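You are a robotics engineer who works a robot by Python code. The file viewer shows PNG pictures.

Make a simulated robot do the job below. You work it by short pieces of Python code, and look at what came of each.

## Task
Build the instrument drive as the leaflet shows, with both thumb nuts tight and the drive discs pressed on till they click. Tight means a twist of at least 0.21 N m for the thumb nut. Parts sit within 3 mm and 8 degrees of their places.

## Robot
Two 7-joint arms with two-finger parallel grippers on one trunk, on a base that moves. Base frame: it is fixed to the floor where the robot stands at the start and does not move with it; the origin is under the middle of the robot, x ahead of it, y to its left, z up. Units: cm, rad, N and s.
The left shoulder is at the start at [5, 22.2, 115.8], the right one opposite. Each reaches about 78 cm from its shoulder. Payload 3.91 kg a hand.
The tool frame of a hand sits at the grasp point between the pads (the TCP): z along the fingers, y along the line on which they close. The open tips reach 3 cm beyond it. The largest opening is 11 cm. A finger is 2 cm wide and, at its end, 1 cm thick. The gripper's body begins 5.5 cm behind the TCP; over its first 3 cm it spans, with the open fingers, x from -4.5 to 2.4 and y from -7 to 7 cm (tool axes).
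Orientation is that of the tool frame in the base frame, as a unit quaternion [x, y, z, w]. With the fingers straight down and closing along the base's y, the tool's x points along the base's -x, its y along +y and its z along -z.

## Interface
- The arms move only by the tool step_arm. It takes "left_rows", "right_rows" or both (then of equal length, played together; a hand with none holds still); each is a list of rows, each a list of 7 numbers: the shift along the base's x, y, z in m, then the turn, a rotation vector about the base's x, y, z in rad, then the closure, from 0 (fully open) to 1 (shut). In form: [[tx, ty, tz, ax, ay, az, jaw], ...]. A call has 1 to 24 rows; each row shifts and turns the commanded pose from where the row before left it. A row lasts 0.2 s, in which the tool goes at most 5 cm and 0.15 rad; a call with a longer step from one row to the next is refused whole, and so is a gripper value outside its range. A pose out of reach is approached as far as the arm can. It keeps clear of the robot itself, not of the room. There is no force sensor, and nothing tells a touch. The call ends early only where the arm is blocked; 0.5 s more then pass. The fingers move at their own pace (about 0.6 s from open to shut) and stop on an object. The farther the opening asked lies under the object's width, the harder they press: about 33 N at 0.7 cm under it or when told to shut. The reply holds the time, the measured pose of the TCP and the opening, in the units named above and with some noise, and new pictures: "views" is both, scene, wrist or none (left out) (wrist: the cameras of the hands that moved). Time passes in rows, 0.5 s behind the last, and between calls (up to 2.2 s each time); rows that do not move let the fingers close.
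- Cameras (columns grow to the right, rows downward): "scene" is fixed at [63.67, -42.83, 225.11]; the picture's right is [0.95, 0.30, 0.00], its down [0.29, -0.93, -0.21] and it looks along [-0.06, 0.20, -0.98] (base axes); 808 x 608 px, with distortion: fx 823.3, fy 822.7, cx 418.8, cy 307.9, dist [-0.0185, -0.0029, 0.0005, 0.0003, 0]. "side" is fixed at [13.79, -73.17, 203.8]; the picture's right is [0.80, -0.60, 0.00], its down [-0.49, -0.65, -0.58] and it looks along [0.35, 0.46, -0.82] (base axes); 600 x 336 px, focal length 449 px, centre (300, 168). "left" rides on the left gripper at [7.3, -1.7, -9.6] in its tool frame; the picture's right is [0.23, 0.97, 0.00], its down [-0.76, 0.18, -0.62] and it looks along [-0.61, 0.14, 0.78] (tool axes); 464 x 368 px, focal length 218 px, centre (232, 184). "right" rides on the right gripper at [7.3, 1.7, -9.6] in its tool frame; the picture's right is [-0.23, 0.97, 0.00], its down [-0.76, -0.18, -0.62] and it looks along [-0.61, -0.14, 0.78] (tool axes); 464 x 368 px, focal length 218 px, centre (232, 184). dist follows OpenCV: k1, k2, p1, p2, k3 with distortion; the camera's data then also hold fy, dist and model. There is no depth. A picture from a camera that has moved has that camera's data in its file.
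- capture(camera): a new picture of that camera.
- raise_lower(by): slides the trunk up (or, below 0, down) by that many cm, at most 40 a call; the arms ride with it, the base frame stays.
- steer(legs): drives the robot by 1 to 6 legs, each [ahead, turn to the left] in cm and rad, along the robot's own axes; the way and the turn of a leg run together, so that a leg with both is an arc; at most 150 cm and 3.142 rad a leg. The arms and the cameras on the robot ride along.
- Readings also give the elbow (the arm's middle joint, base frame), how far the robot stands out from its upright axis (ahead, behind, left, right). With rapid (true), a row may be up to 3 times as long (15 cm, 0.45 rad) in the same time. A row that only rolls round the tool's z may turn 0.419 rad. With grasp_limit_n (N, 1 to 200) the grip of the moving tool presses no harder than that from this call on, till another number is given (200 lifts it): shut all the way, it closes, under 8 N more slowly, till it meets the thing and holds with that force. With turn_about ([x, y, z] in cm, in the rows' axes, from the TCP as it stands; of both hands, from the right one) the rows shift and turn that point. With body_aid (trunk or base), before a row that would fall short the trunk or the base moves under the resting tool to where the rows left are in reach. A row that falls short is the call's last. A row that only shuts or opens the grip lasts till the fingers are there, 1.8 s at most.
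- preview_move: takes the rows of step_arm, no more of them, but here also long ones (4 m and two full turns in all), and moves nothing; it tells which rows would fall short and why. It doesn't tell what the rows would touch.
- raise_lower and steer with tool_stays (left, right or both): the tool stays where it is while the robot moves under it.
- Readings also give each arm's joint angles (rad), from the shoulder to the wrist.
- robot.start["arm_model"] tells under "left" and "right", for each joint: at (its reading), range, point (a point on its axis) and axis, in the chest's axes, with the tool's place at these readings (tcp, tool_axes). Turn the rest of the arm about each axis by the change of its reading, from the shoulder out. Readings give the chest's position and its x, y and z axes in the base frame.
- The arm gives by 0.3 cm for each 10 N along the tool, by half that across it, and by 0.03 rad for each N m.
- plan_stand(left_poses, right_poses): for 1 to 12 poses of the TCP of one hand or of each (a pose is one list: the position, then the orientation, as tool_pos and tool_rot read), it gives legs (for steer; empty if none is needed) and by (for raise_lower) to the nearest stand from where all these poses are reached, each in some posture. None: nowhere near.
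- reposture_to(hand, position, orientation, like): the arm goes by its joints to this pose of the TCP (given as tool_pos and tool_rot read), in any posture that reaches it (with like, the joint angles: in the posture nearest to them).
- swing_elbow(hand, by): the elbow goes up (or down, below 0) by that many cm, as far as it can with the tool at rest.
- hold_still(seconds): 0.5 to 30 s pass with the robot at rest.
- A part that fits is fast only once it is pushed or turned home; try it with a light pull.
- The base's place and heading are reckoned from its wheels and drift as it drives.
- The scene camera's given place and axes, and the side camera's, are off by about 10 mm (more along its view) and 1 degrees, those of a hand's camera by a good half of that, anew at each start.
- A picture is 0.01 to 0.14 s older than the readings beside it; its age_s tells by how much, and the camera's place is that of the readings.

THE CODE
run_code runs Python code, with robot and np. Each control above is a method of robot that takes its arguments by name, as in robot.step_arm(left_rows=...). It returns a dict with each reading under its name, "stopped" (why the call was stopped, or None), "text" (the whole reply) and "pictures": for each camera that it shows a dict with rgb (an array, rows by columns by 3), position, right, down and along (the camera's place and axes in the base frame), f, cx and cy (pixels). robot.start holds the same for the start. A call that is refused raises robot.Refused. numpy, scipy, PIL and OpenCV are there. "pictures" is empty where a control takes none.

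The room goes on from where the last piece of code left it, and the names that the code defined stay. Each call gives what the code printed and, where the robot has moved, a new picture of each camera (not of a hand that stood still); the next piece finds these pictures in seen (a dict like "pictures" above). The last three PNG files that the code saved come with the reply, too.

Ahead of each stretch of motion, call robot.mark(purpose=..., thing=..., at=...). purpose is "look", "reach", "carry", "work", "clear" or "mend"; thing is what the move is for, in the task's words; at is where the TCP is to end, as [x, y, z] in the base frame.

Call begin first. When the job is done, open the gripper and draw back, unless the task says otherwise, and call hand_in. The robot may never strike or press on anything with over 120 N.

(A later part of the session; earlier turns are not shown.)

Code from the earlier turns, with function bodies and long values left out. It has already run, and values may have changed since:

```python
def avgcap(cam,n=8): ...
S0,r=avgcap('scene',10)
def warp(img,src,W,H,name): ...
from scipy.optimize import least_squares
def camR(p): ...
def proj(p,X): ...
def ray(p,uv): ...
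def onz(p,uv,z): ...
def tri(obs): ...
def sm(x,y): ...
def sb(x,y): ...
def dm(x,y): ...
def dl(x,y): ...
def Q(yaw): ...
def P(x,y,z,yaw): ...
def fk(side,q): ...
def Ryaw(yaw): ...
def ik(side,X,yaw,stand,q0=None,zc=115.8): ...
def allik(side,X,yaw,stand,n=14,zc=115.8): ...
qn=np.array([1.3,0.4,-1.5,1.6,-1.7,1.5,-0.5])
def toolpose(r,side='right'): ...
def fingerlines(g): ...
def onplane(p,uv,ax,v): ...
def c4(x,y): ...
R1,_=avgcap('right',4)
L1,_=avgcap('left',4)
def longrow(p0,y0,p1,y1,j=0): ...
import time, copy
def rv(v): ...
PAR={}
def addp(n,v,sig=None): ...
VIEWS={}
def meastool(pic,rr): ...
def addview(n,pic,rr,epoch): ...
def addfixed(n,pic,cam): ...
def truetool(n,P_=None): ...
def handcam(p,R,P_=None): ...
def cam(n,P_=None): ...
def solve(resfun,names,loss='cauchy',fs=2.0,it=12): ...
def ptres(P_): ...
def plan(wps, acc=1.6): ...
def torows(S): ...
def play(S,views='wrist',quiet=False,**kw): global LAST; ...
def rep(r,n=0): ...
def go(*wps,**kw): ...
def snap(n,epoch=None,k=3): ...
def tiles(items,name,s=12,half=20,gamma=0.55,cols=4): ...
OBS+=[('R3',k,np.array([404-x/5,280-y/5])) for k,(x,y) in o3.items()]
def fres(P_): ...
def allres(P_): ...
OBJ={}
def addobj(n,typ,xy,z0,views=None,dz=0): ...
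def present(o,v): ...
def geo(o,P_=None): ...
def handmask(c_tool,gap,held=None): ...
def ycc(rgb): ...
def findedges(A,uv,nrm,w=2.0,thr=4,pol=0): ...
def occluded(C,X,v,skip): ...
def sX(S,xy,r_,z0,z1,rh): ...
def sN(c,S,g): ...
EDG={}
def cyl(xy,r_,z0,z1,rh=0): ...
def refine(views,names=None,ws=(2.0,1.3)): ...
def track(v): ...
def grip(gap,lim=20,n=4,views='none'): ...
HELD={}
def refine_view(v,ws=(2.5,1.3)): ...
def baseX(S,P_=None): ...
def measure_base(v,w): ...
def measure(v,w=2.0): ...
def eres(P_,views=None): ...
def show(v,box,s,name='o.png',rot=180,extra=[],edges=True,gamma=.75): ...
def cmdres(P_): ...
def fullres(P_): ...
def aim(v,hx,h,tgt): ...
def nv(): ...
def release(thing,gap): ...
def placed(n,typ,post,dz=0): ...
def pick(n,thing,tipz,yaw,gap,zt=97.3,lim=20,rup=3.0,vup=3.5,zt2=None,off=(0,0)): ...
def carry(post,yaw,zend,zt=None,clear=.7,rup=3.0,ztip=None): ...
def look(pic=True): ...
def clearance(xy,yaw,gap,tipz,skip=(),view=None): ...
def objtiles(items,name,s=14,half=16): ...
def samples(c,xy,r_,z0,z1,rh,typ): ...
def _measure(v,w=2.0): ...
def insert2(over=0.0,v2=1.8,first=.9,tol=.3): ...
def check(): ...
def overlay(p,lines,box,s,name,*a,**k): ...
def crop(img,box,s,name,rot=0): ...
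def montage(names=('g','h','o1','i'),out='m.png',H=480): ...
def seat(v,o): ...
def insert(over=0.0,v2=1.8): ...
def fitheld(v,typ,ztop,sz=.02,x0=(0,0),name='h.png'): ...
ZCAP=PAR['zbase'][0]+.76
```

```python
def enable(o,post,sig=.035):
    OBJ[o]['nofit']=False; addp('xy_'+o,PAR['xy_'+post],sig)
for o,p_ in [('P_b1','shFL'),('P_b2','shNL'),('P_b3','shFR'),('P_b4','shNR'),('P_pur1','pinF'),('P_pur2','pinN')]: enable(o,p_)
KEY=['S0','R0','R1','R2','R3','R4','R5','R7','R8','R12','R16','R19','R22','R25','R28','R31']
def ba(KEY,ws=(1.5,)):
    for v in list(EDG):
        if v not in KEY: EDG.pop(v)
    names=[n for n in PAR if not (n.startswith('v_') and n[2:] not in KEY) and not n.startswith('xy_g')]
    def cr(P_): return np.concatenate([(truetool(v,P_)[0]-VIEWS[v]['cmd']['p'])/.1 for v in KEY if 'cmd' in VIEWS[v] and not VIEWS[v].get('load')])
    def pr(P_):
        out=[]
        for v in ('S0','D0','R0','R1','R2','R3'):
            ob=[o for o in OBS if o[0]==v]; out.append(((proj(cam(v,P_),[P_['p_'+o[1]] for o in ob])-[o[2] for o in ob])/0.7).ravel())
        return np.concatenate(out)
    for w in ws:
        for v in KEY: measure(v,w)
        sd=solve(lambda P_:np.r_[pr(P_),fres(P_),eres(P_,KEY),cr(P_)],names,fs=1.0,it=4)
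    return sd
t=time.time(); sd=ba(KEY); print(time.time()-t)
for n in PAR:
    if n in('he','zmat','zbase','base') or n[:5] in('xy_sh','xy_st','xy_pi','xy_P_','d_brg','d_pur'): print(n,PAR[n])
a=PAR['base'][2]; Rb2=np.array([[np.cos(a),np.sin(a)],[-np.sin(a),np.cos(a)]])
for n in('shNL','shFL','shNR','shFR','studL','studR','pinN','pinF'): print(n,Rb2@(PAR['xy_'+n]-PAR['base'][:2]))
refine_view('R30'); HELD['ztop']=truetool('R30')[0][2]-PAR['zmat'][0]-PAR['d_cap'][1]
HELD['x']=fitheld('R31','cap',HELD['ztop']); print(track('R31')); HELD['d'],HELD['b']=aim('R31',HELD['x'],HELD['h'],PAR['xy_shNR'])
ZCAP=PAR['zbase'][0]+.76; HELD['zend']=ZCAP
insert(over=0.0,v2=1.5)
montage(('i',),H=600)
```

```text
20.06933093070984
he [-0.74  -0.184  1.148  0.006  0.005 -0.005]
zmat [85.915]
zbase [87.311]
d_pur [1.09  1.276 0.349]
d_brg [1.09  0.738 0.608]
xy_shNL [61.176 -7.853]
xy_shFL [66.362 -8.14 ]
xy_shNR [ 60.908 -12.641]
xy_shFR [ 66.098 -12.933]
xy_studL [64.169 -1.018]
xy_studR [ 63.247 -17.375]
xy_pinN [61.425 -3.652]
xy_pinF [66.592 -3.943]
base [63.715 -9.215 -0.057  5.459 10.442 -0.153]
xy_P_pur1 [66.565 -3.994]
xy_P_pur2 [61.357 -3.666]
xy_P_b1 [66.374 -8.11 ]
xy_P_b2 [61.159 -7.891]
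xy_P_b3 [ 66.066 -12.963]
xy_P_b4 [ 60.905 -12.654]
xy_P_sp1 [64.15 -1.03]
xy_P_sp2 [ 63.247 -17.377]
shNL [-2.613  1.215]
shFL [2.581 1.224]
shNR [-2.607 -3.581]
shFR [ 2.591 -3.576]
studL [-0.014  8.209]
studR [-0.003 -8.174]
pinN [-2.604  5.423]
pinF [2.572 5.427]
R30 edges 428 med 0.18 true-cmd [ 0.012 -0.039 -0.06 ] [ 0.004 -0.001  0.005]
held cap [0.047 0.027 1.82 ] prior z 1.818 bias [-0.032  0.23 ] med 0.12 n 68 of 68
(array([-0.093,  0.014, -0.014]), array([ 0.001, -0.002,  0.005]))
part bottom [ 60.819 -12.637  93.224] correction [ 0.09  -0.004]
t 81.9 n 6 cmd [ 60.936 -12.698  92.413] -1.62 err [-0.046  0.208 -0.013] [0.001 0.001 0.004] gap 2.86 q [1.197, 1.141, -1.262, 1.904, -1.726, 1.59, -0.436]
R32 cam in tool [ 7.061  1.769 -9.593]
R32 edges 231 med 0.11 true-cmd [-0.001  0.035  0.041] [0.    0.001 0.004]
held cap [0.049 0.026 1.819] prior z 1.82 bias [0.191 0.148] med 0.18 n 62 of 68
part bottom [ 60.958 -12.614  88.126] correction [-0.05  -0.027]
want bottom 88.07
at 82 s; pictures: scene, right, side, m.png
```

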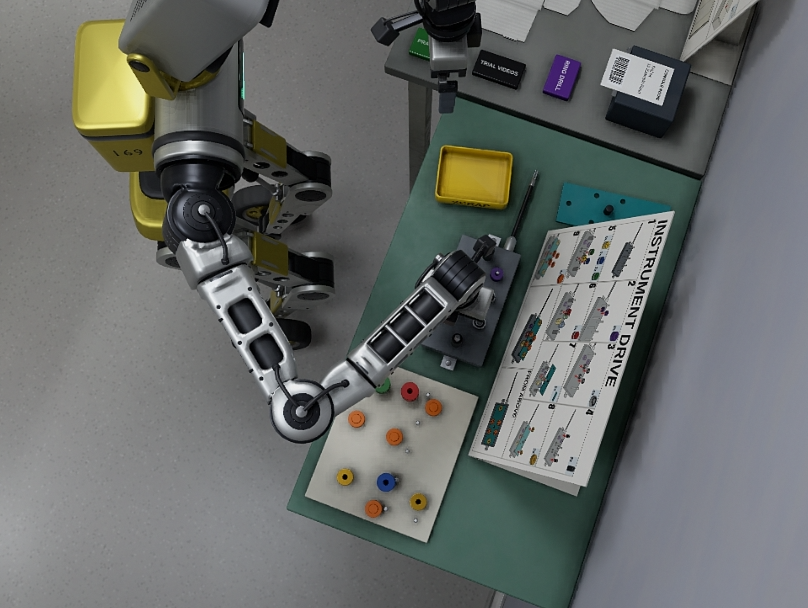

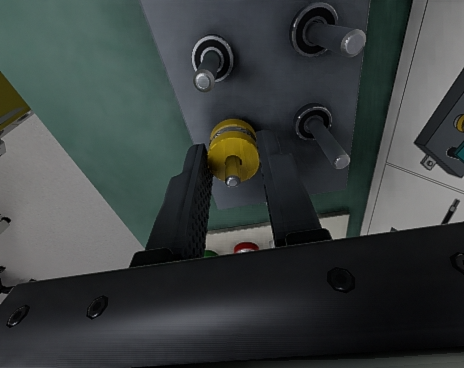

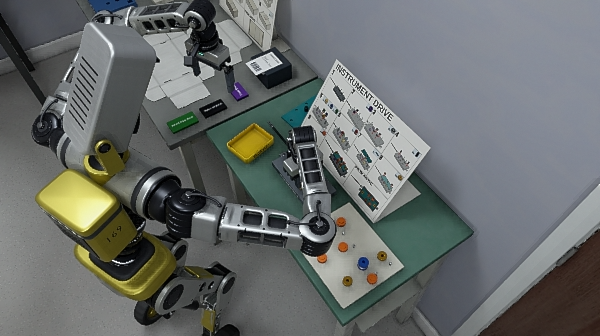

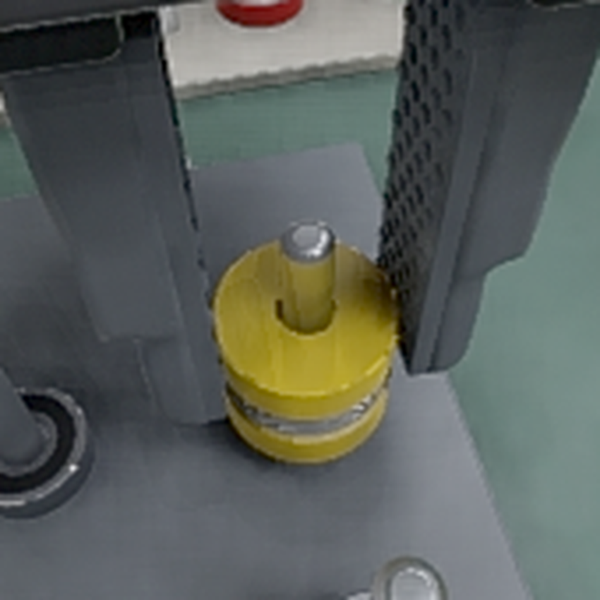

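```python
release('yellow capstan',3.9); placed('P_yel','cap','shNR',.76)
pick('blue','blue capstan',87.35,-1.62,4.1,zt=97.5)
assert 2.7<LAST['right_finger_gap']<3.1
carry('shFR',-1.62,ZCAP,clear=.8,zt=98.9)
assert abs(HELD['x'][0])<.3
seat(HELD['v'],'P_yel')
insert(over=0.0,v2=1.5)
montage()
```

```text
t 86.1 n 14 cmd [ 58.952 -43.072  90.35 ] -1.62 err [ 0.078 -0.028  0.13 ] [0.    0.003 0.004] gap 2.9 q [1.131, 1.756, -1.433, 1.585, -1.491, 1.278, -1.353]
R33 cam in tool [ 7.193  1.649 -9.625]
R33 edges 355 med 0.2 true-cmd [ 0.037 -0.108  0.102] [0.003 0.004 0.003]
held cap [0.065 0.023 2.03 ] prior z 2.03 bias [0.241 0.151] med 0.14 n 68 of 68
t 89.0 n 12 cmd [ 66.073 -12.996  97.815] -1.62 err [0.077 0.086 0.045] [0.    0.003 0.004] gap 2.9 q [1.33, 1.051, -1.21, 1.676, -1.67, 1.733, -0.578]
R34 cam in tool [ 7.213  1.668 -9.675]
R34 edges 216 med 0.11 true-cmd [ 0.057 -0.013  0.06 ] [0.001 0.004 0.004]
held cap [0.079 0.026 2.028] prior z 2.03 bias [0.167 0.082] med 0.12 n 68 of 68
part bottom [ 66.141 -12.927  93.341] correction [-0.043 -0.006]
seat P_yel in R34 off [0.101 0.062 0.154] n 65
t 90.5 n 6 cmd [ 66.047 -13.006  92.546] -1.62 err [0.063 0.186 0.004] [0.    0.003 0.004] gap 2.9 q [1.23, 1.047, -1.246, 1.669, -1.733, 1.614, -0.583]
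R35 cam in tool [ 7.108  1.773 -9.676]
R35 edges 185 med 0.08 true-cmd [0.015 0.052 0.075] [-0.     0.003  0.003]
held cap [0.078 0.023 2.025] prior z 2.028 bias [0.476 0.057] med 0.16 n 58 of 68
part bottom [ 66.073 -12.877  88.088] correction [ 0.025 -0.056]
want bottom 88.07
at 91 s; pictures: scene, right, side, m.png
```

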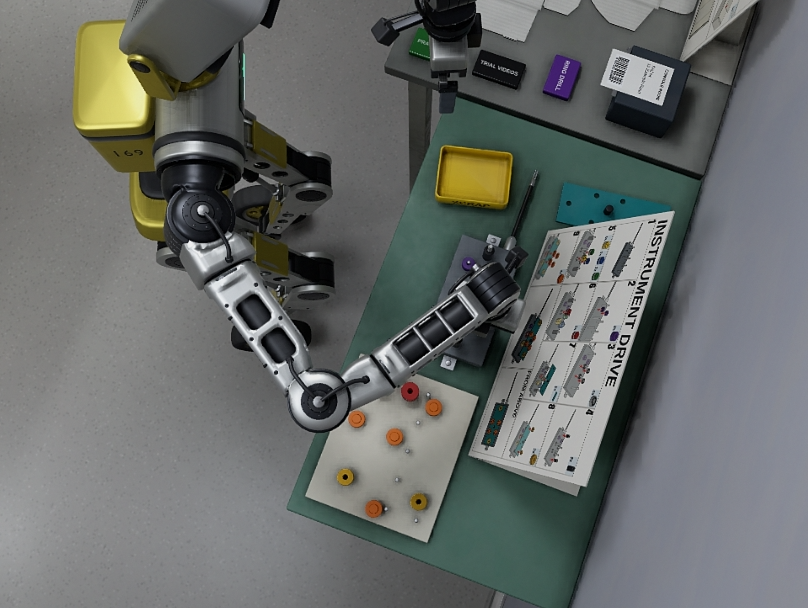

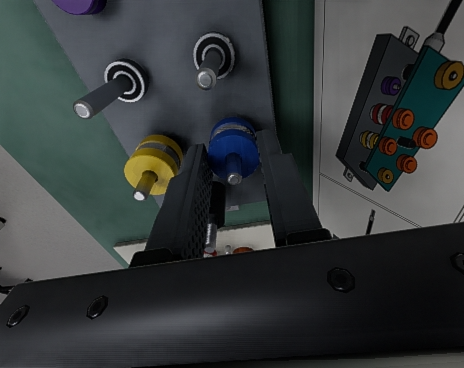

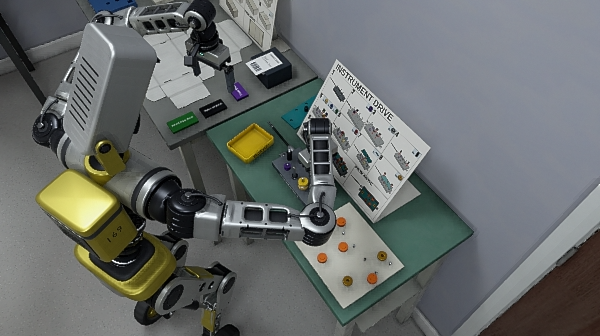

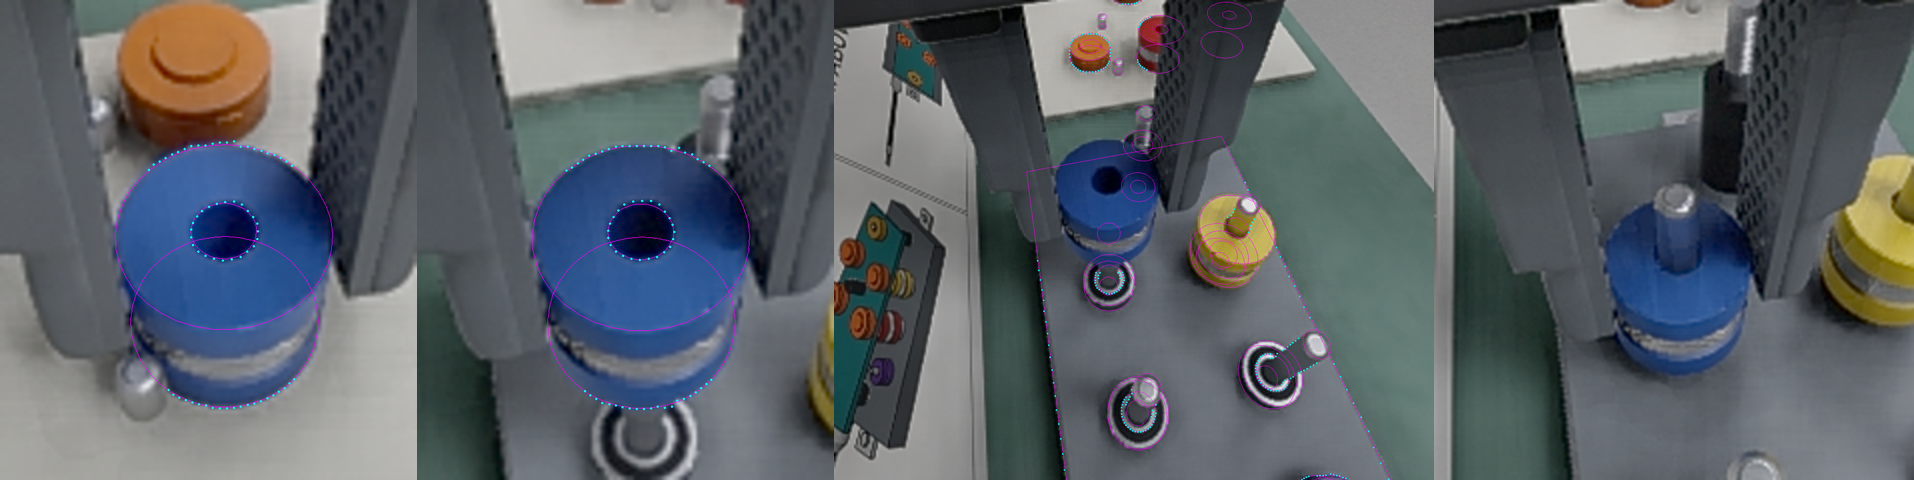

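```python
release('blue capstan',3.8); placed('P_blue','cap','shFR',.76)
print(clearance(PAR['xy_green'],-2.35,4.0,87.3,['green']))
pick('green','green capstan',87.3,-2.35,4.0,zt=97.5)
assert 2.7<LAST['right_finger_gap']<3.1
carry('shFL',-1.62,ZCAP,clear=.8,zt=98.9)
assert abs(HELD['x'][0])<.3
seat(HELD['v'],'P_yel')
insert(over=0.0,v2=1.5)
montage()
```

```text
(np.float64(1.12), 'red')
t 94.3 n 12 cmd [ 53.33  -27.875  90.3  ] -2.35 err [-0.08   0.095  0.01 ] [-0.003  0.001  0.001] gap 2.87 q [1.03, 1.735, -1.321, 2.143, -1.66, 1.285, -0.009]
R36 cam in tool [ 7.309  1.892 -9.727]
R36 edges 358 med 0.15 true-cmd [-0.068  0.051  0.027] [-0.005 -0.001 -0.001]
held cap [0.069 0.025 1.899] prior z 1.905 bias [0.639 0.021] med 0.15 n 68 of 68
t 96.7 n 10 cmd [66.333 -8.207 97.684] -1.62 err [ 0.087  0.147 -0.084] [-0.004 -0.004 -0.002] gap 2.86 q [1.312, 0.906, -1.185, 1.632, -1.723, 1.761, -0.489]
R37 cam in tool [ 7.139  1.799 -9.642]
R37 edges 240 med 0.13 true-cmd [ 0.031  0.021 -0.112] [-0.003 -0.001 -0.002]
held cap [0.083 0.024 1.9  ] prior z 1.905 bias [ 0.233 -0.026] med 0.19 n 68 of 68
part bottom [66.397 -8.117 93.165] correction [-0.035 -0.023]
P_yel not seen
t 98.3 n 6 cmd [66.308 -8.223 92.589] -1.62 err [0.012 0.093 0.041] [-0.001 -0.001 -0.002] gap 2.86 q [1.22, 0.911, -1.218, 1.623, -1.78, 1.651, -0.503]
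R38 cam in tool [ 7.099  1.834 -9.637]
R38 edges 263 med 0.16 true-cmd [ 0.045 -0.034 -0.01 ] [-0.002  0.001 -0.001]
held cap [0.076 0.031 1.899] prior z 1.9 bias [0.438 0.212] med 0.24 n 60 of 68
part bottom [66.384 -8.191 88.173] correction [-0.022  0.051]
want bottom 88.07
at 98 s; pictures: scene, right, side, m.png
```

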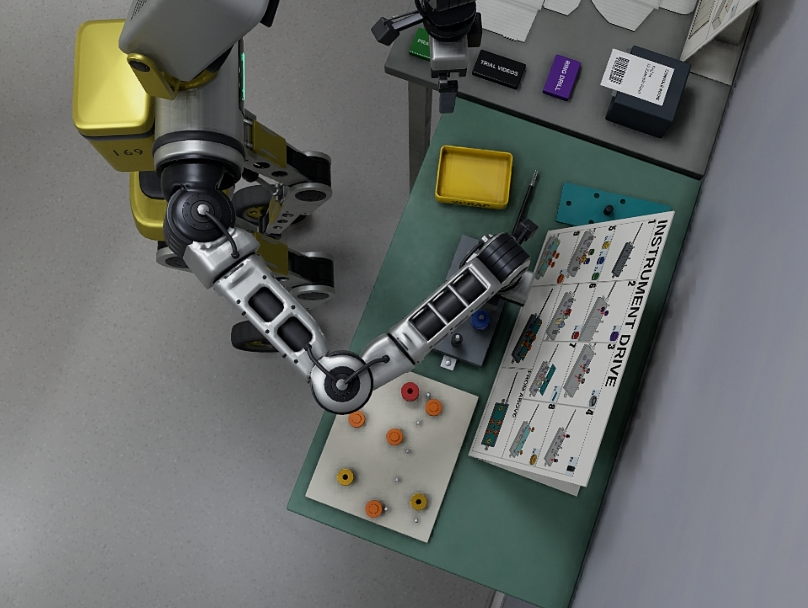

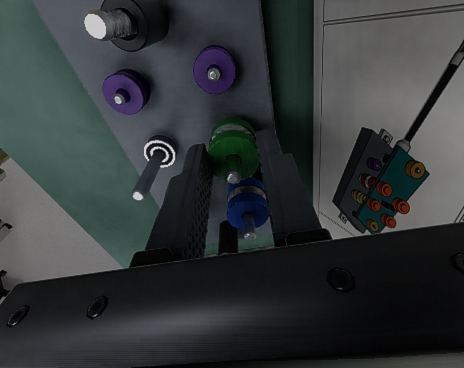

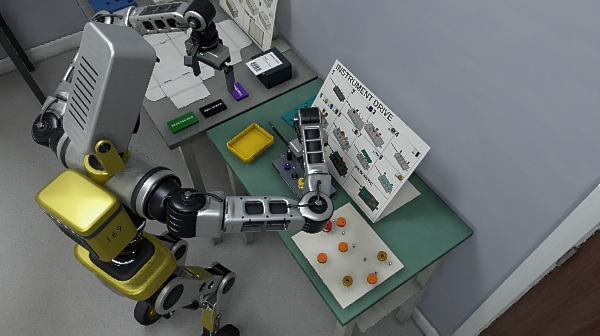

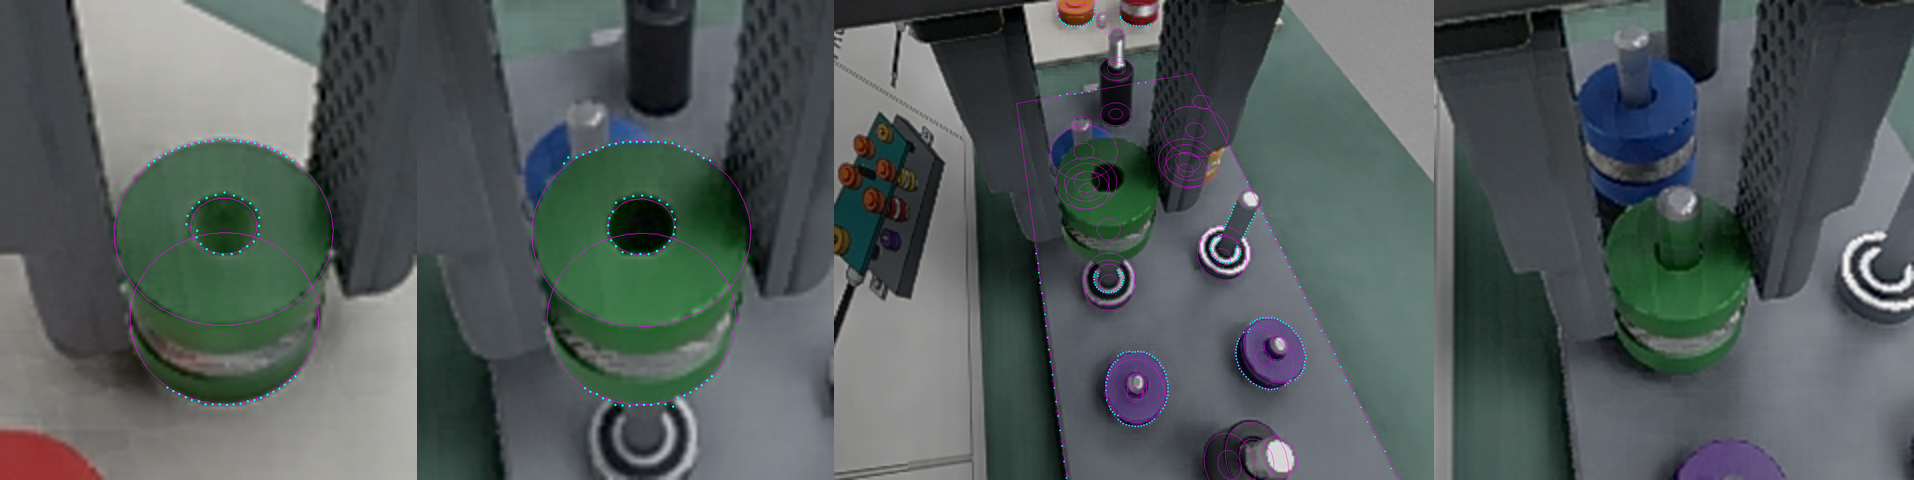

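```python
release('green capstan',3.8); placed('P_green','cap','shFL',.76)
PAR['d_peg'][1]=1.1
print([(y,clearance(PAR['xy_red'],y,3.9,87.4,['red'])) for y in(-1.62,-1.3,-1.1,-.9)],[(y,clearance(PAR['xy_red'],y,3.9,87.0,['red'])) for y in(-1.3,-1.1,-.9,-.7)])
pick('red','red capstan',87.4,-0.85,3.9,zt=97.5)
assert 2.7<LAST['right_finger_gap']<3.1
carry('shNL',-1.62,ZCAP,clear=.8,zt=98.9)
assert abs(HELD['x'][0])<.3
seat(HELD['v'],'P_green'); seat(HELD['v'],'P_blue')
insert(over=0.0,v2=1.5)
montage()
```

```text
[(-1.62, (np.float64(8.7), 'P_sp2')), (-1.3, (np.float64(7.73), 'P_sp2')), (-1.1, (np.float64(7.27), 'P_sp2')), (-0.9, (np.float64(7.0), 'P_sp2'))] [(-1.3, (np.float64(-0.33), 'g0')), (-1.1, (np.float64(-0.33), 'g0')), (-0.9, (np.float64(0.12), 'g0')), (-0.7, (np.float64(0.63), 'g0'))]
t 102.4 n 13 cmd [ 58.279 -27.694  90.4  ] -0.85 err [0.141 0.044 0.04 ] [ 0.002 -0.001  0.003] gap 2.79 q [1.019, 1.595, -1.246, 1.948, -1.642, 1.351, -1.58]
R39 cam in tool [ 7.099  1.508 -9.531]
R39 edges 158 med 0.07 true-cmd [ 0.093 -0.053  0.001] [ 0.003 -0.002  0.001]
held cap [0.129 0.028 1.98 ] prior z 1.978 bias [ 0.334 -0.103] med 0.08 n 68 of 68
t 104.9 n 10 cmd [61.141 -7.98  97.766] -1.62 err [ 0.109  0.2   -0.066] [-0.002 -0.007  0.004] gap 2.79 q [1.258, 0.979, -1.147, 1.869, -1.695, 1.773, -0.333]
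R40 cam in tool [ 7.1    1.72  -9.857]
R40 edges 161 med 0.16 true-cmd [0.055 0.094 0.022] [-0.    -0.005  0.003]
held cap [0.123 0.026 1.976] prior z 1.978 bias [ 0.391 -0.083] med 0.14 n 67 of 68
part bottom [61.25  -7.766 93.305] correction [-0.074 -0.087]
seat P_green in R40 off [-0.016  0.001  0.176] n 70
seat P_blue in R40 off [ 0.007  0.002 -0.083] n 28
t 106.5 n 6 cmd [61.084 -8.039 92.532] -1.62 err [ 0.106  0.109 -0.012] [ 0.004 -0.004  0.004] gap 2.79 q [1.19, 0.993, -1.227, 1.861, -1.765, 1.642, -0.351]
R41 cam in tool [ 7.226  1.727 -9.762]
R41 edges 214 med 0.14 true-cmd [0.084 0.036 0.074] [ 0.003 -0.004  0.004]
held cap [0.117 0.037 1.977] prior z 1.976 bias [0.601 0.075] med 0.18 n 58 of 68
part bottom [61.229 -7.875 88.122] correction [-0.053  0.022]
want bottom 88.07
at 107 s; pictures: scene, right, side, m.png
```

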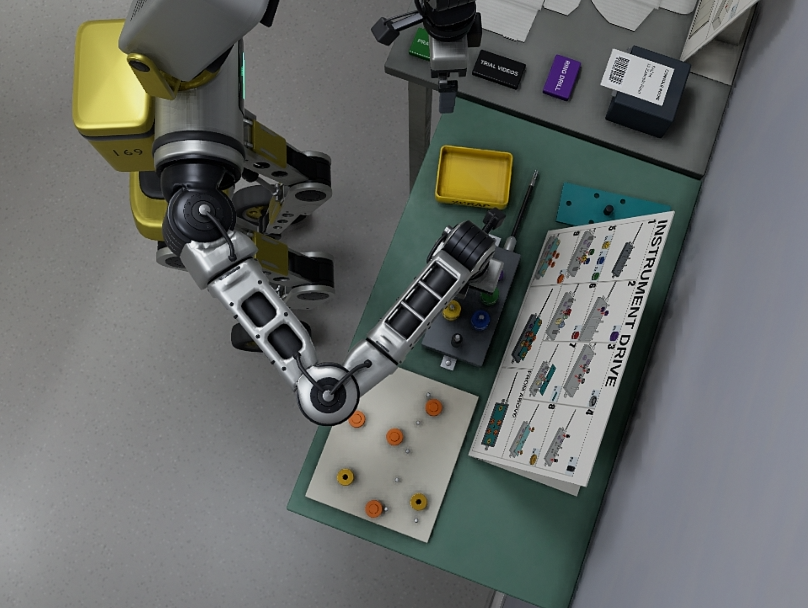

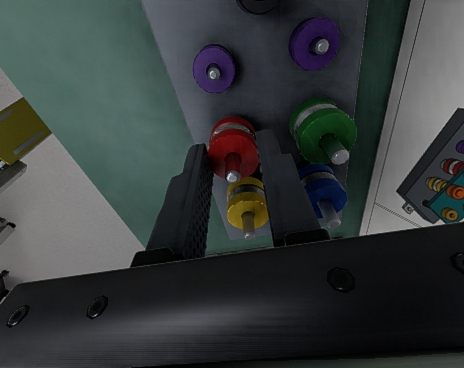

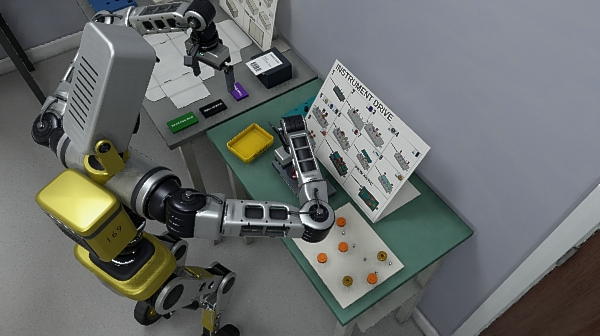

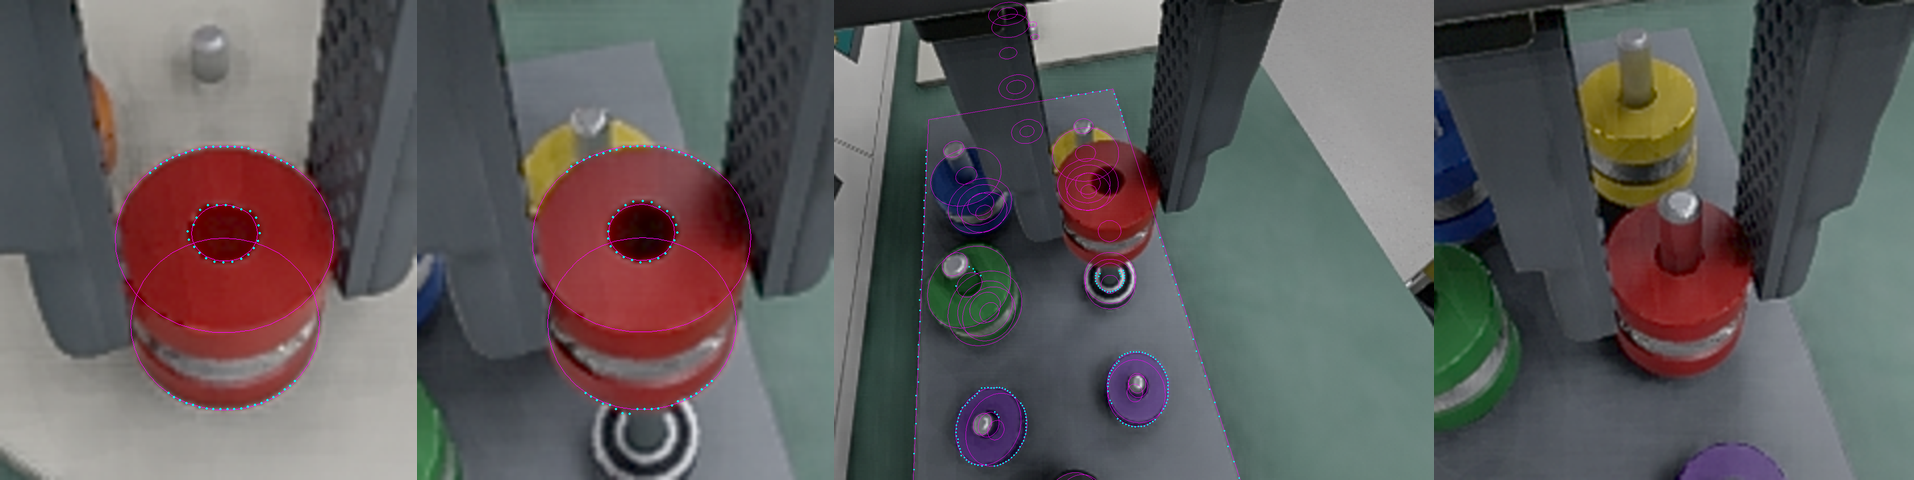

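```python
cS=cam('S0'); cD=cam('D0'); c1=cam('R1')
tiles([(S0['rgb'],(580,205)),(S0['rgb'],(625,205)),(R1['rgb'],(338,195)),(L1['rgb'],(163,180))],'t.png',s=13,half=32,cols=2,gamma=.7)
for k in ('leaf_tl','leaf_bl','leaf_tr','leaf_br'): print(k,PAR['p_'+k])
print(LAST['text'])
```

```text
leaf_tl [ 88.044   6.186 111.89 ]
leaf_bl [73.124  7.268 85.535]
leaf_tr [ 85.662 -35.724 111.736]
leaf_br [ 70.834 -34.835  85.425]
time_s: 106.5
left_tool_pos: [50.3, 14.52, 120.06]
left_tool_rot: [-0.174, 0.985, 0.001, -0.001]
left_finger_gap: 10.98
left_joint angles: [2.037, 0.134, -1.403, 1.332, -1.157, 1.883, -1.838]
left_elbow: [32.93, 35.72, 129.41]
right_tool_pos: [61.19, -7.93, 92.52]
right_tool_rot: [0.723, 0.691, 0.003, 0.0]
right_finger_gap: 2.79
right_joint angles: [1.19, 0.993, -1.227, 1.861, -1.765, 1.642, -0.351]
right_elbow: [48.15, -33.67, 109.74]
right joints allow a turn about the tool's z of: [3.316, -2.618]
trunk travel left (down, up): [-40.0, 8.3]
robot x, y, heading: [12.11, 1.59, 0.353]
stands out: [49.6, 29.3, 30.6, 53.0]
chest position: [11.8, 2.04, 115.84]
chest axes: [[0.9388, 0.3444, 0.0001], [-0.3444, 0.9388, -0.0002], [-0.0002, 0.0001, 1.0]]
at 107 s; pictures: t.png
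```

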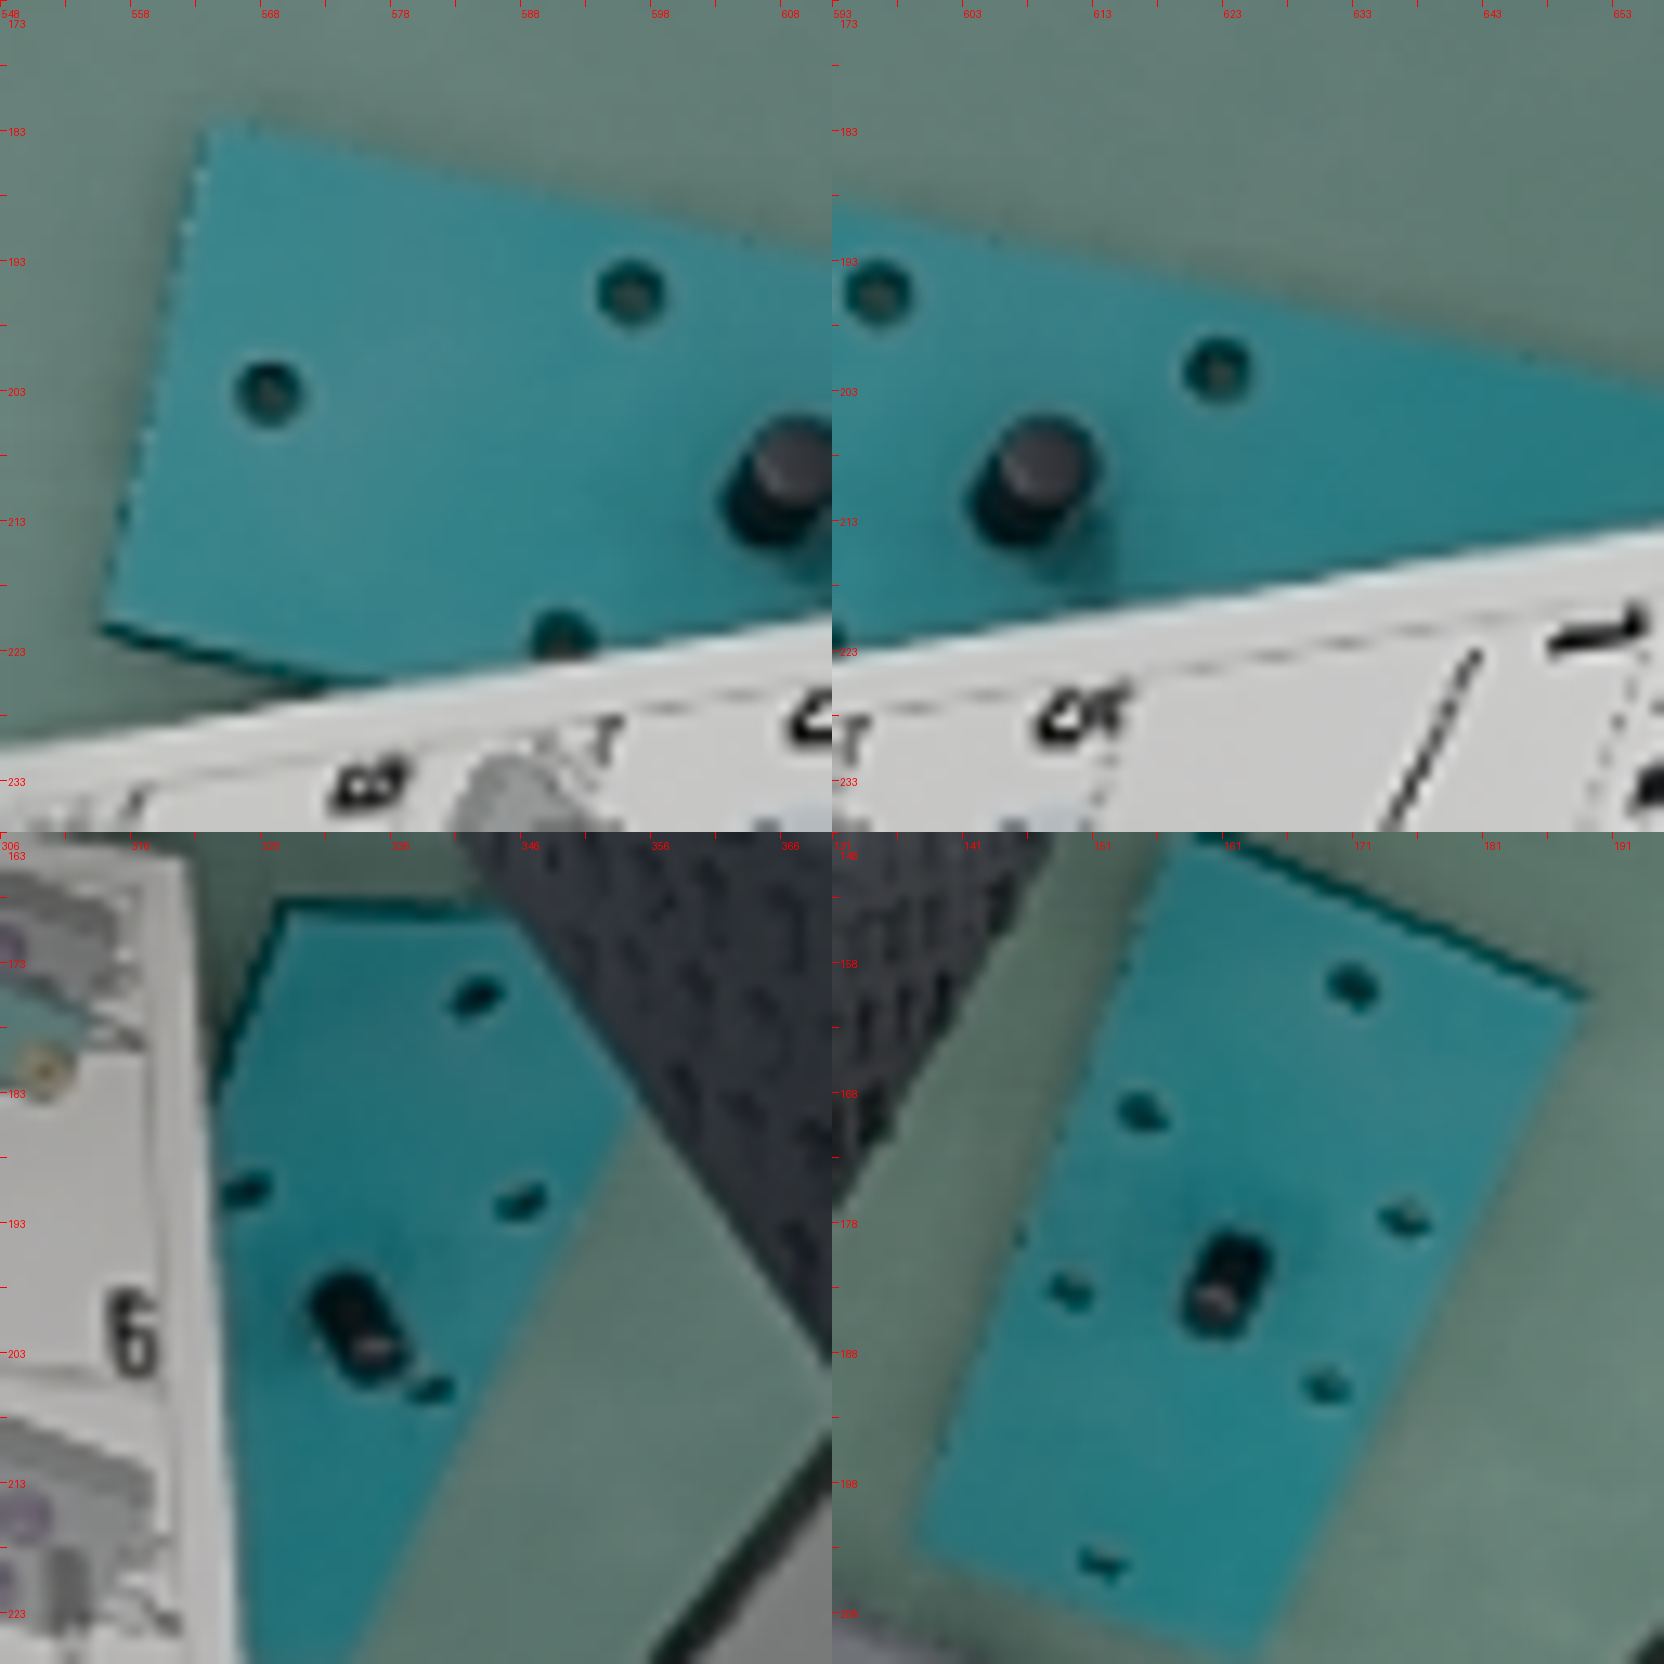

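```python
def s1(x,y): return (548+x/13,173+y/13)
def s2(x,y): return (593+(x-832)/13,173+y/13)
def q3(x,y): return (306+x/13,163+(y-832)/13)
H=dict(hR=(s1(269,394),q3(475,997)),h2=(s1(631,293),q3(521,1203)),h3=(s2(1218,371),q3(428,1391)),h4=(s1(561,642),q3(245,1191)),ktop=(s2(1048,464),q3(372,1355)),kbot=(s2(1018,501),q3(347,1303)),c=(s1(103,620),q3(288,916)))
for k,(a,b) in H.items(): print(k,*tri([(cS,a),(c1,b)]))
for k,(a,b) in H.items(): print(k,onz(cS,a,85.8))
print('corner',onz(cS,s1(208,117),85.8), onz(cS,sb(1045,302),85.8))
print('knob dia',np.linalg.norm(onz(cS,s2(996,464),88)-onz(cS,s2(1102,464),88)))
print('grey leg',onz(cS,(409,208),0),onz(cS,(422,208),0),onz(cS,(409,90),78),onz(cS,(431,95),78))
sN_,_=avgcap('scene',2); dN_,_=avgcap('side',2)
crop(sN_['rgb'],(200,60,460,360),4,'a.png'); crop(dN_['rgb'],(130,120,290,336),5,'b.png')
```

```text
hR [75.326 13.243 85.656] [array([0., 0.]), array([ 0., -0.])]
h2 [79.742 16.137 85.698] [array([0. , 0.1]), array([ 0.1, -0. ])]
h3 [84.505 16.394 85.812] [array([0. , 0.2]), array([ 0.1, -0. ])]
h4 [80.082 10.955 85.671] [array([0. , 0.1]), array([0.1, 0. ])]
ktop [82.375 13.759 87.317] [array([0. , 0.1]), array([ 0.1, -0. ])]
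kbot [82.284 13.69  86.005] [array([-0. , -0.1]), array([-0.1,  0. ])]
c [73.996  9.323 85.725] [array([0. , 0.3]), array([ 0.2, -0. ])]
hR [75.312 13.187 85.8  ]
h2 [79.72  16.117 85.8  ]
h3 [84.496 16.427 85.8  ]
h4 [80.061 10.919 85.8  ]
ktop [82.581 14.406 85.8  ]
kbot [82.317 13.761 85.8  ]
c [73.974  9.34  85.8  ]
corner [73.466 16.855 85.8  ] [93.029 18.327 85.8  ]
knob dia 1.4422857229138637
grey leg [39.234 32.769  0.   ] [42.808 33.887  0.   ] [40.259 29.588 78.   ] [44.66  29.858 78.   ]
at 107 s; pictures: a.png, b.png
```

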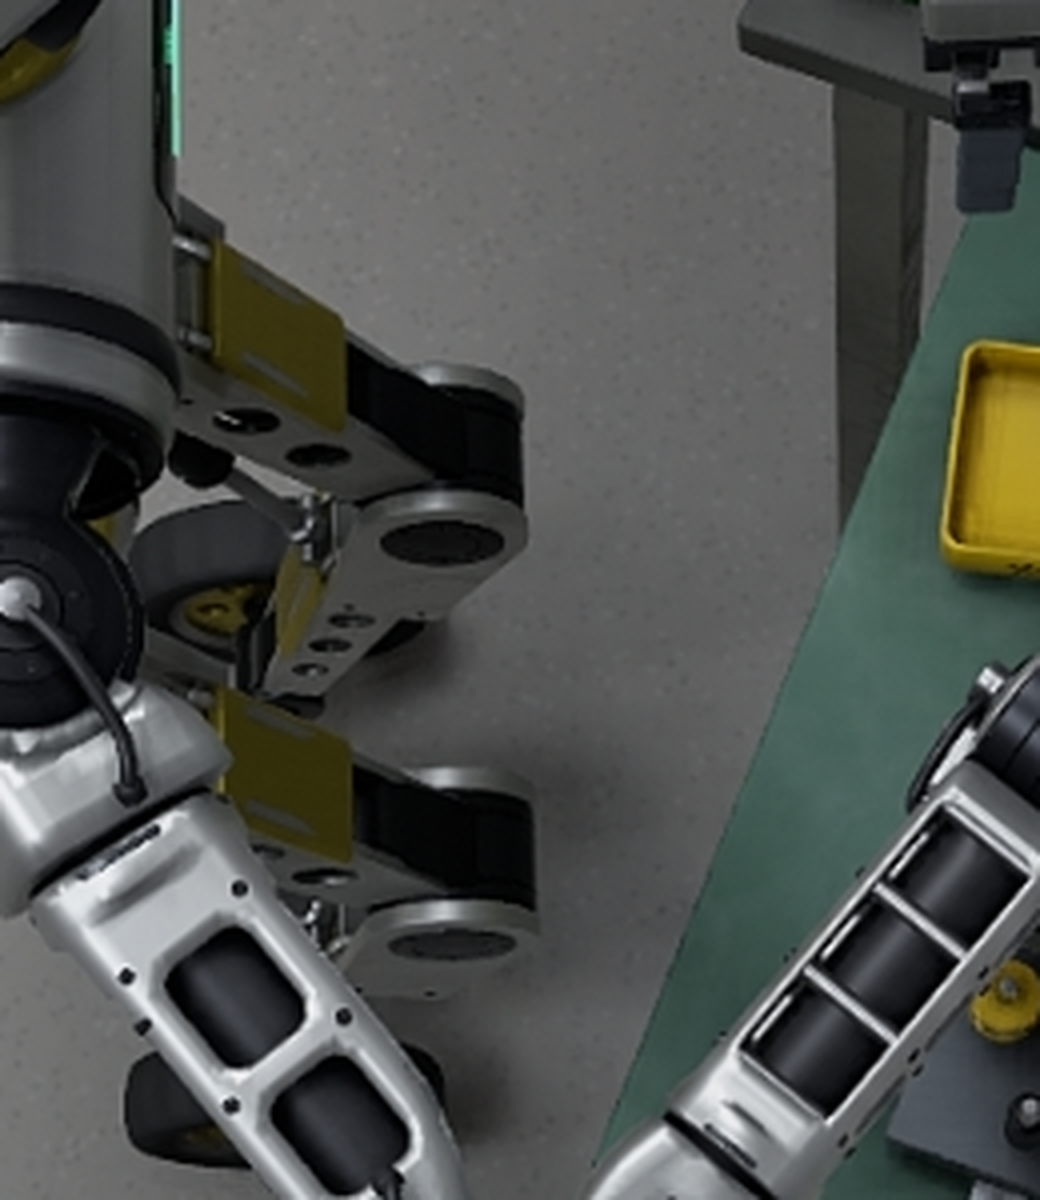

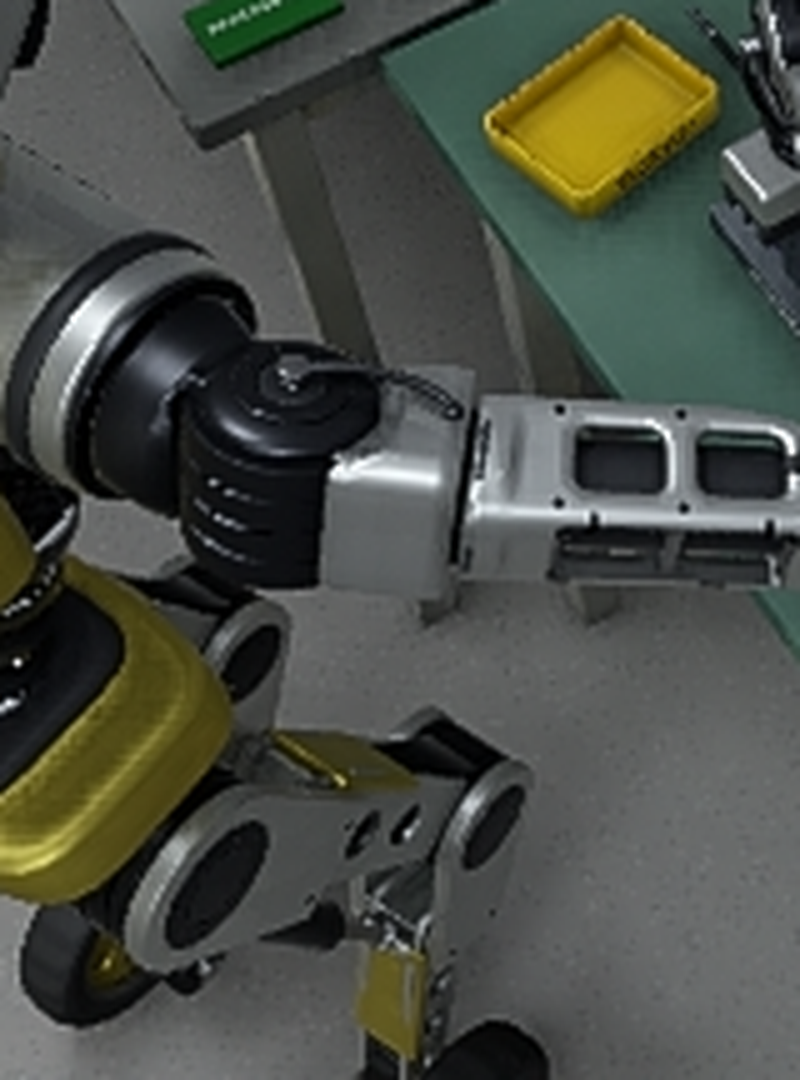

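```python
kl=tri([(cS,(310.2,195.3)),(cD,(179.6,252.2))]); kr=tri([(cS,(313,295.8)),(cD,(228.8,285.6))]); print(kl,kr)
def torob(p,st): c,s=np.cos(st[2]),np.sin(st[2]); d=np.array(p[:2])-st[:2]; return np.array([c*d[0]+s*d[1],-s*d[0]+c*d[1]])
stA=np.array([11.9,2.0,.351]); zk=kl[0][2]
kc=onz(cS,(200+522/4,60+385/4),zk); print('left knee outer front',kc,torob(kc,stA),'right knee',torob(onz(cS,(200+538/4,60+930/4),zk),stA))
for uv in [(232,333),(311,333),(272,350)]: print('right wheel',torob(onz(cS,uv,12),stA))
for uv in [(215.5,244.5),(248,244)]: print('leg foot',onz(cD,uv,0))
print('grey top corner',tri([(cS,(384.5,67)),(cD,(170,145.5))]))
for leg in [(13,0),(14,-.05),(15,-.1)]:
    L,th=leg; ch=L*np.sinc(th/2/np.pi); st=np.array([stA[0]+ch*np.cos(stA[2]+th/2),stA[1]+ch*np.sin(stA[2]+th/2),stA[2]+th]); print(leg,st,'grey leg in robot frame',torob((39.3,31.5),st),torob((43.5,31.3),st),'green leg',torob((51,22),st),'grey top',torob((35.5,28.6),st))
    for p in [(82.3,13.7,89,-1.5),(82.3,13.7,99,-1.5),(63.6,-10.4,96,-0.06),(52.2,-44.2,89,-1.6),(64.9,-44.5,89,-1.6),(51,-34.6,89,-1.6),(51,-34.6,97,-1.6),(63.2,-17.4,95,-1.6),(64.2,-1,95,-1.6)]:
        q,e,el=ik('right',p[:3],p[3],st,qn); print('  ',p,q,round(e,2),el)
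```

```text
(array([21.589, 13.287, 46.544]), [array([-0.1, -0.3]), array([0.2, 0.1])]) (array([29.708, -8.841, 45.482]), [array([0.1, 0.2]), array([-0.1, -0. ])])
left knee outer front [23.028 23.698 46.544] [17.91  16.549] right knee [ 17.9   -16.002]
right wheel [-12.157 -17.116]
right wheel [  8.591 -18.142]
right wheel [ -1.711 -22.172]
leg foot [40.135 31.947  0.   ]
leg foot [53.294 22.392  0.   ]
grey top corner (array([35.734, 28.833, 85.746]), [array([0. , 0.1]), array([-0., -0.])])
(13, 0) [24.107  6.47   0.351] grey leg in robot frame [22.873 18.28 ] [26.748 16.648] green leg [30.593  5.337] grey top [18.307 16.864]
   (82.3, 13.7, 89, -1.5) [ 1.385  0.314 -1.492  0.987 -1.73   1.491 -0.619] 0.0 [ 65.673  -9.748 110.612]
   (82.3, 13.7, 99, -1.5) [ 1.546  0.33  -1.434  1.029 -1.658  1.669 -0.598] 0.0 [ 66.157 -10.08  115.352]
   (63.6, -10.4, 96, -0.06) [ 1.387  1.389 -1.407  2.313 -1.606  1.581 -1.81 ] 0.0 [ 53.204 -37.332 114.78 ]
   (52.2, -44.2, 89, -1.6) [ 1.308  2.348 -1.793  1.954 -1.546  1.123 -1.611] 0.0 [ 26.429 -40.391 120.438]
   (64.9, -44.5, 89, -1.6) [ 1.333  1.949 -1.696  1.614 -1.494  1.222 -1.545] 0.0 [ 37.793 -42.416 117.708]
   (51, -34.6, 89, -1.6) [ 1.188  2.359 -1.772  2.306 -1.688  1.04  -1.24 ] 0.0 [ 26.811 -40.031 122.788]
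   (51, -34.6, 97, -1.6) [ 1.452  2.478 -1.532  2.349 -1.528  1.481 -1.32 ] 0.0 [ 22.572 -38.948 118.499]
   (63.2, -17.4, 95, -1.6) [ 1.366  1.649 -1.447  2.314 -1.614  1.501 -0.524] 0.0 [ 46.418 -40.788 116.109]
   (64.2, -1, 95, -1.6) [ 1.376  1.018 -1.417  2.199 -1.66   1.62  -0.02 ] 0.0 [ 60.796 -29.632 112.749]
(14, -0.05) [25.161  6.483  0.301] grey leg in robot frame [20.92 19.7 ] [24.872 18.264] green leg [29.277  7.159] grey top [16.431 18.057]
   (82.3, 13.7, 89, -1.5) [ 1.387  0.246 -1.498  0.969 -1.733  1.492 -0.618] 0.0 [ 65.686  -9.762 110.576]
   (82.3, 13.7, 99, -1.5) [ 1.548  0.262 -1.437  1.012 -1.658  1.667 -0.596] 0.0 [ 66.186 -10.104 115.394]
   (63.6, -10.4, 96, -0.06) [ 1.391  1.317 -1.408  2.314 -1.611  1.593 -1.788] 0.0 [ 53.789 -37.545 114.44 ]
   (52.2, -44.2, 89, -1.6) [ 1.298  2.306 -1.775  1.977 -1.558  1.125 -1.591] 0.0 [ 26.331 -40.914 120.384]
   (64.9, -44.5, 89, -1.6) [ 1.319  1.905 -1.671  1.638 -1.508  1.228 -1.523] 0.0 [ 37.704 -43.011 117.566]
   (51, -34.6, 89, -1.6) [ 1.188  2.313 -1.754  2.325 -1.705  1.055 -1.218] 0.0 [ 26.742 -40.646 122.431]
   (51, -34.6, 97, -1.6) [ 1.451  2.428 -1.524  2.369 -1.53   1.484 -1.299] 0.0 [ 22.662 -39.54  118.424]
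   (63.2, -17.4, 95, -1.6) [ 1.363  1.582 -1.438  2.321 -1.62   1.515 -0.5  ] 0.0 [ 46.962 -41.201 115.711]
   (64.2, -1, 95, -1.6) [ 1.38   0.947 -1.422  2.193 -1.665  1.63  -0.005] 0.0 [ 61.215 -29.666 112.489]
(15, -0.1) [26.22   6.445  0.251] grey leg in robot frame [18.893 21.021] [22.912 19.784] green leg [27.867  8.913] grey top [14.492 19.156]
   (82.3, 13.7, 89, -1.5) [ 1.388  0.177 -1.505  0.948 -1.736  1.494 -0.619] 0.0 [ 65.661  -9.747 110.549]
   (82.3, 13.7, 99, -1.5) [ 1.55   0.192 -1.44   0.992 -1.658  1.666 -0.597] 0.0 [ 66.176 -10.103 115.44 ]
   (63.6, -10.4, 96, -0.06) [ 1.397  1.245 -1.411  2.313 -1.615  1.604 -1.767] 0.0 [ 54.357 -37.736 114.133]
   (52.2, -44.2, 89, -1.6) [ 1.289  2.263 -1.757  2.    -1.571  1.13  -1.57 ] 0.0 [ 26.223 -41.449 120.288]
   (64.9, -44.5, 89, -1.6) [ 1.307  1.86  -1.647  1.661 -1.523  1.236 -1.501] 0.0 [ 37.608 -43.609 117.366]
   (51, -34.6, 89, -1.6) [ 1.188  2.266 -1.736  2.344 -1.722  1.072 -1.195] 0.0 [ 26.676 -41.275 122.038]
   (51, -34.6, 97, -1.6) [ 1.449  2.376 -1.516  2.388 -1.532  1.487 -1.278] 0.0 [ 22.77  -40.155 118.342]
   (63.2, -17.4, 95, -1.6) [ 1.362  1.513 -1.43   2.326 -1.626  1.53  -0.477] 0.0 [ 47.509 -41.59  115.299]
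   (64.2, -1, 95, -1.6) [ 1.385  0.875 -1.429  2.185 -1.669  1.638  0.008] 0.0 [ 61.602 -29.691 112.263]
at 107 s; pictures: none, as the robot has not moved
```

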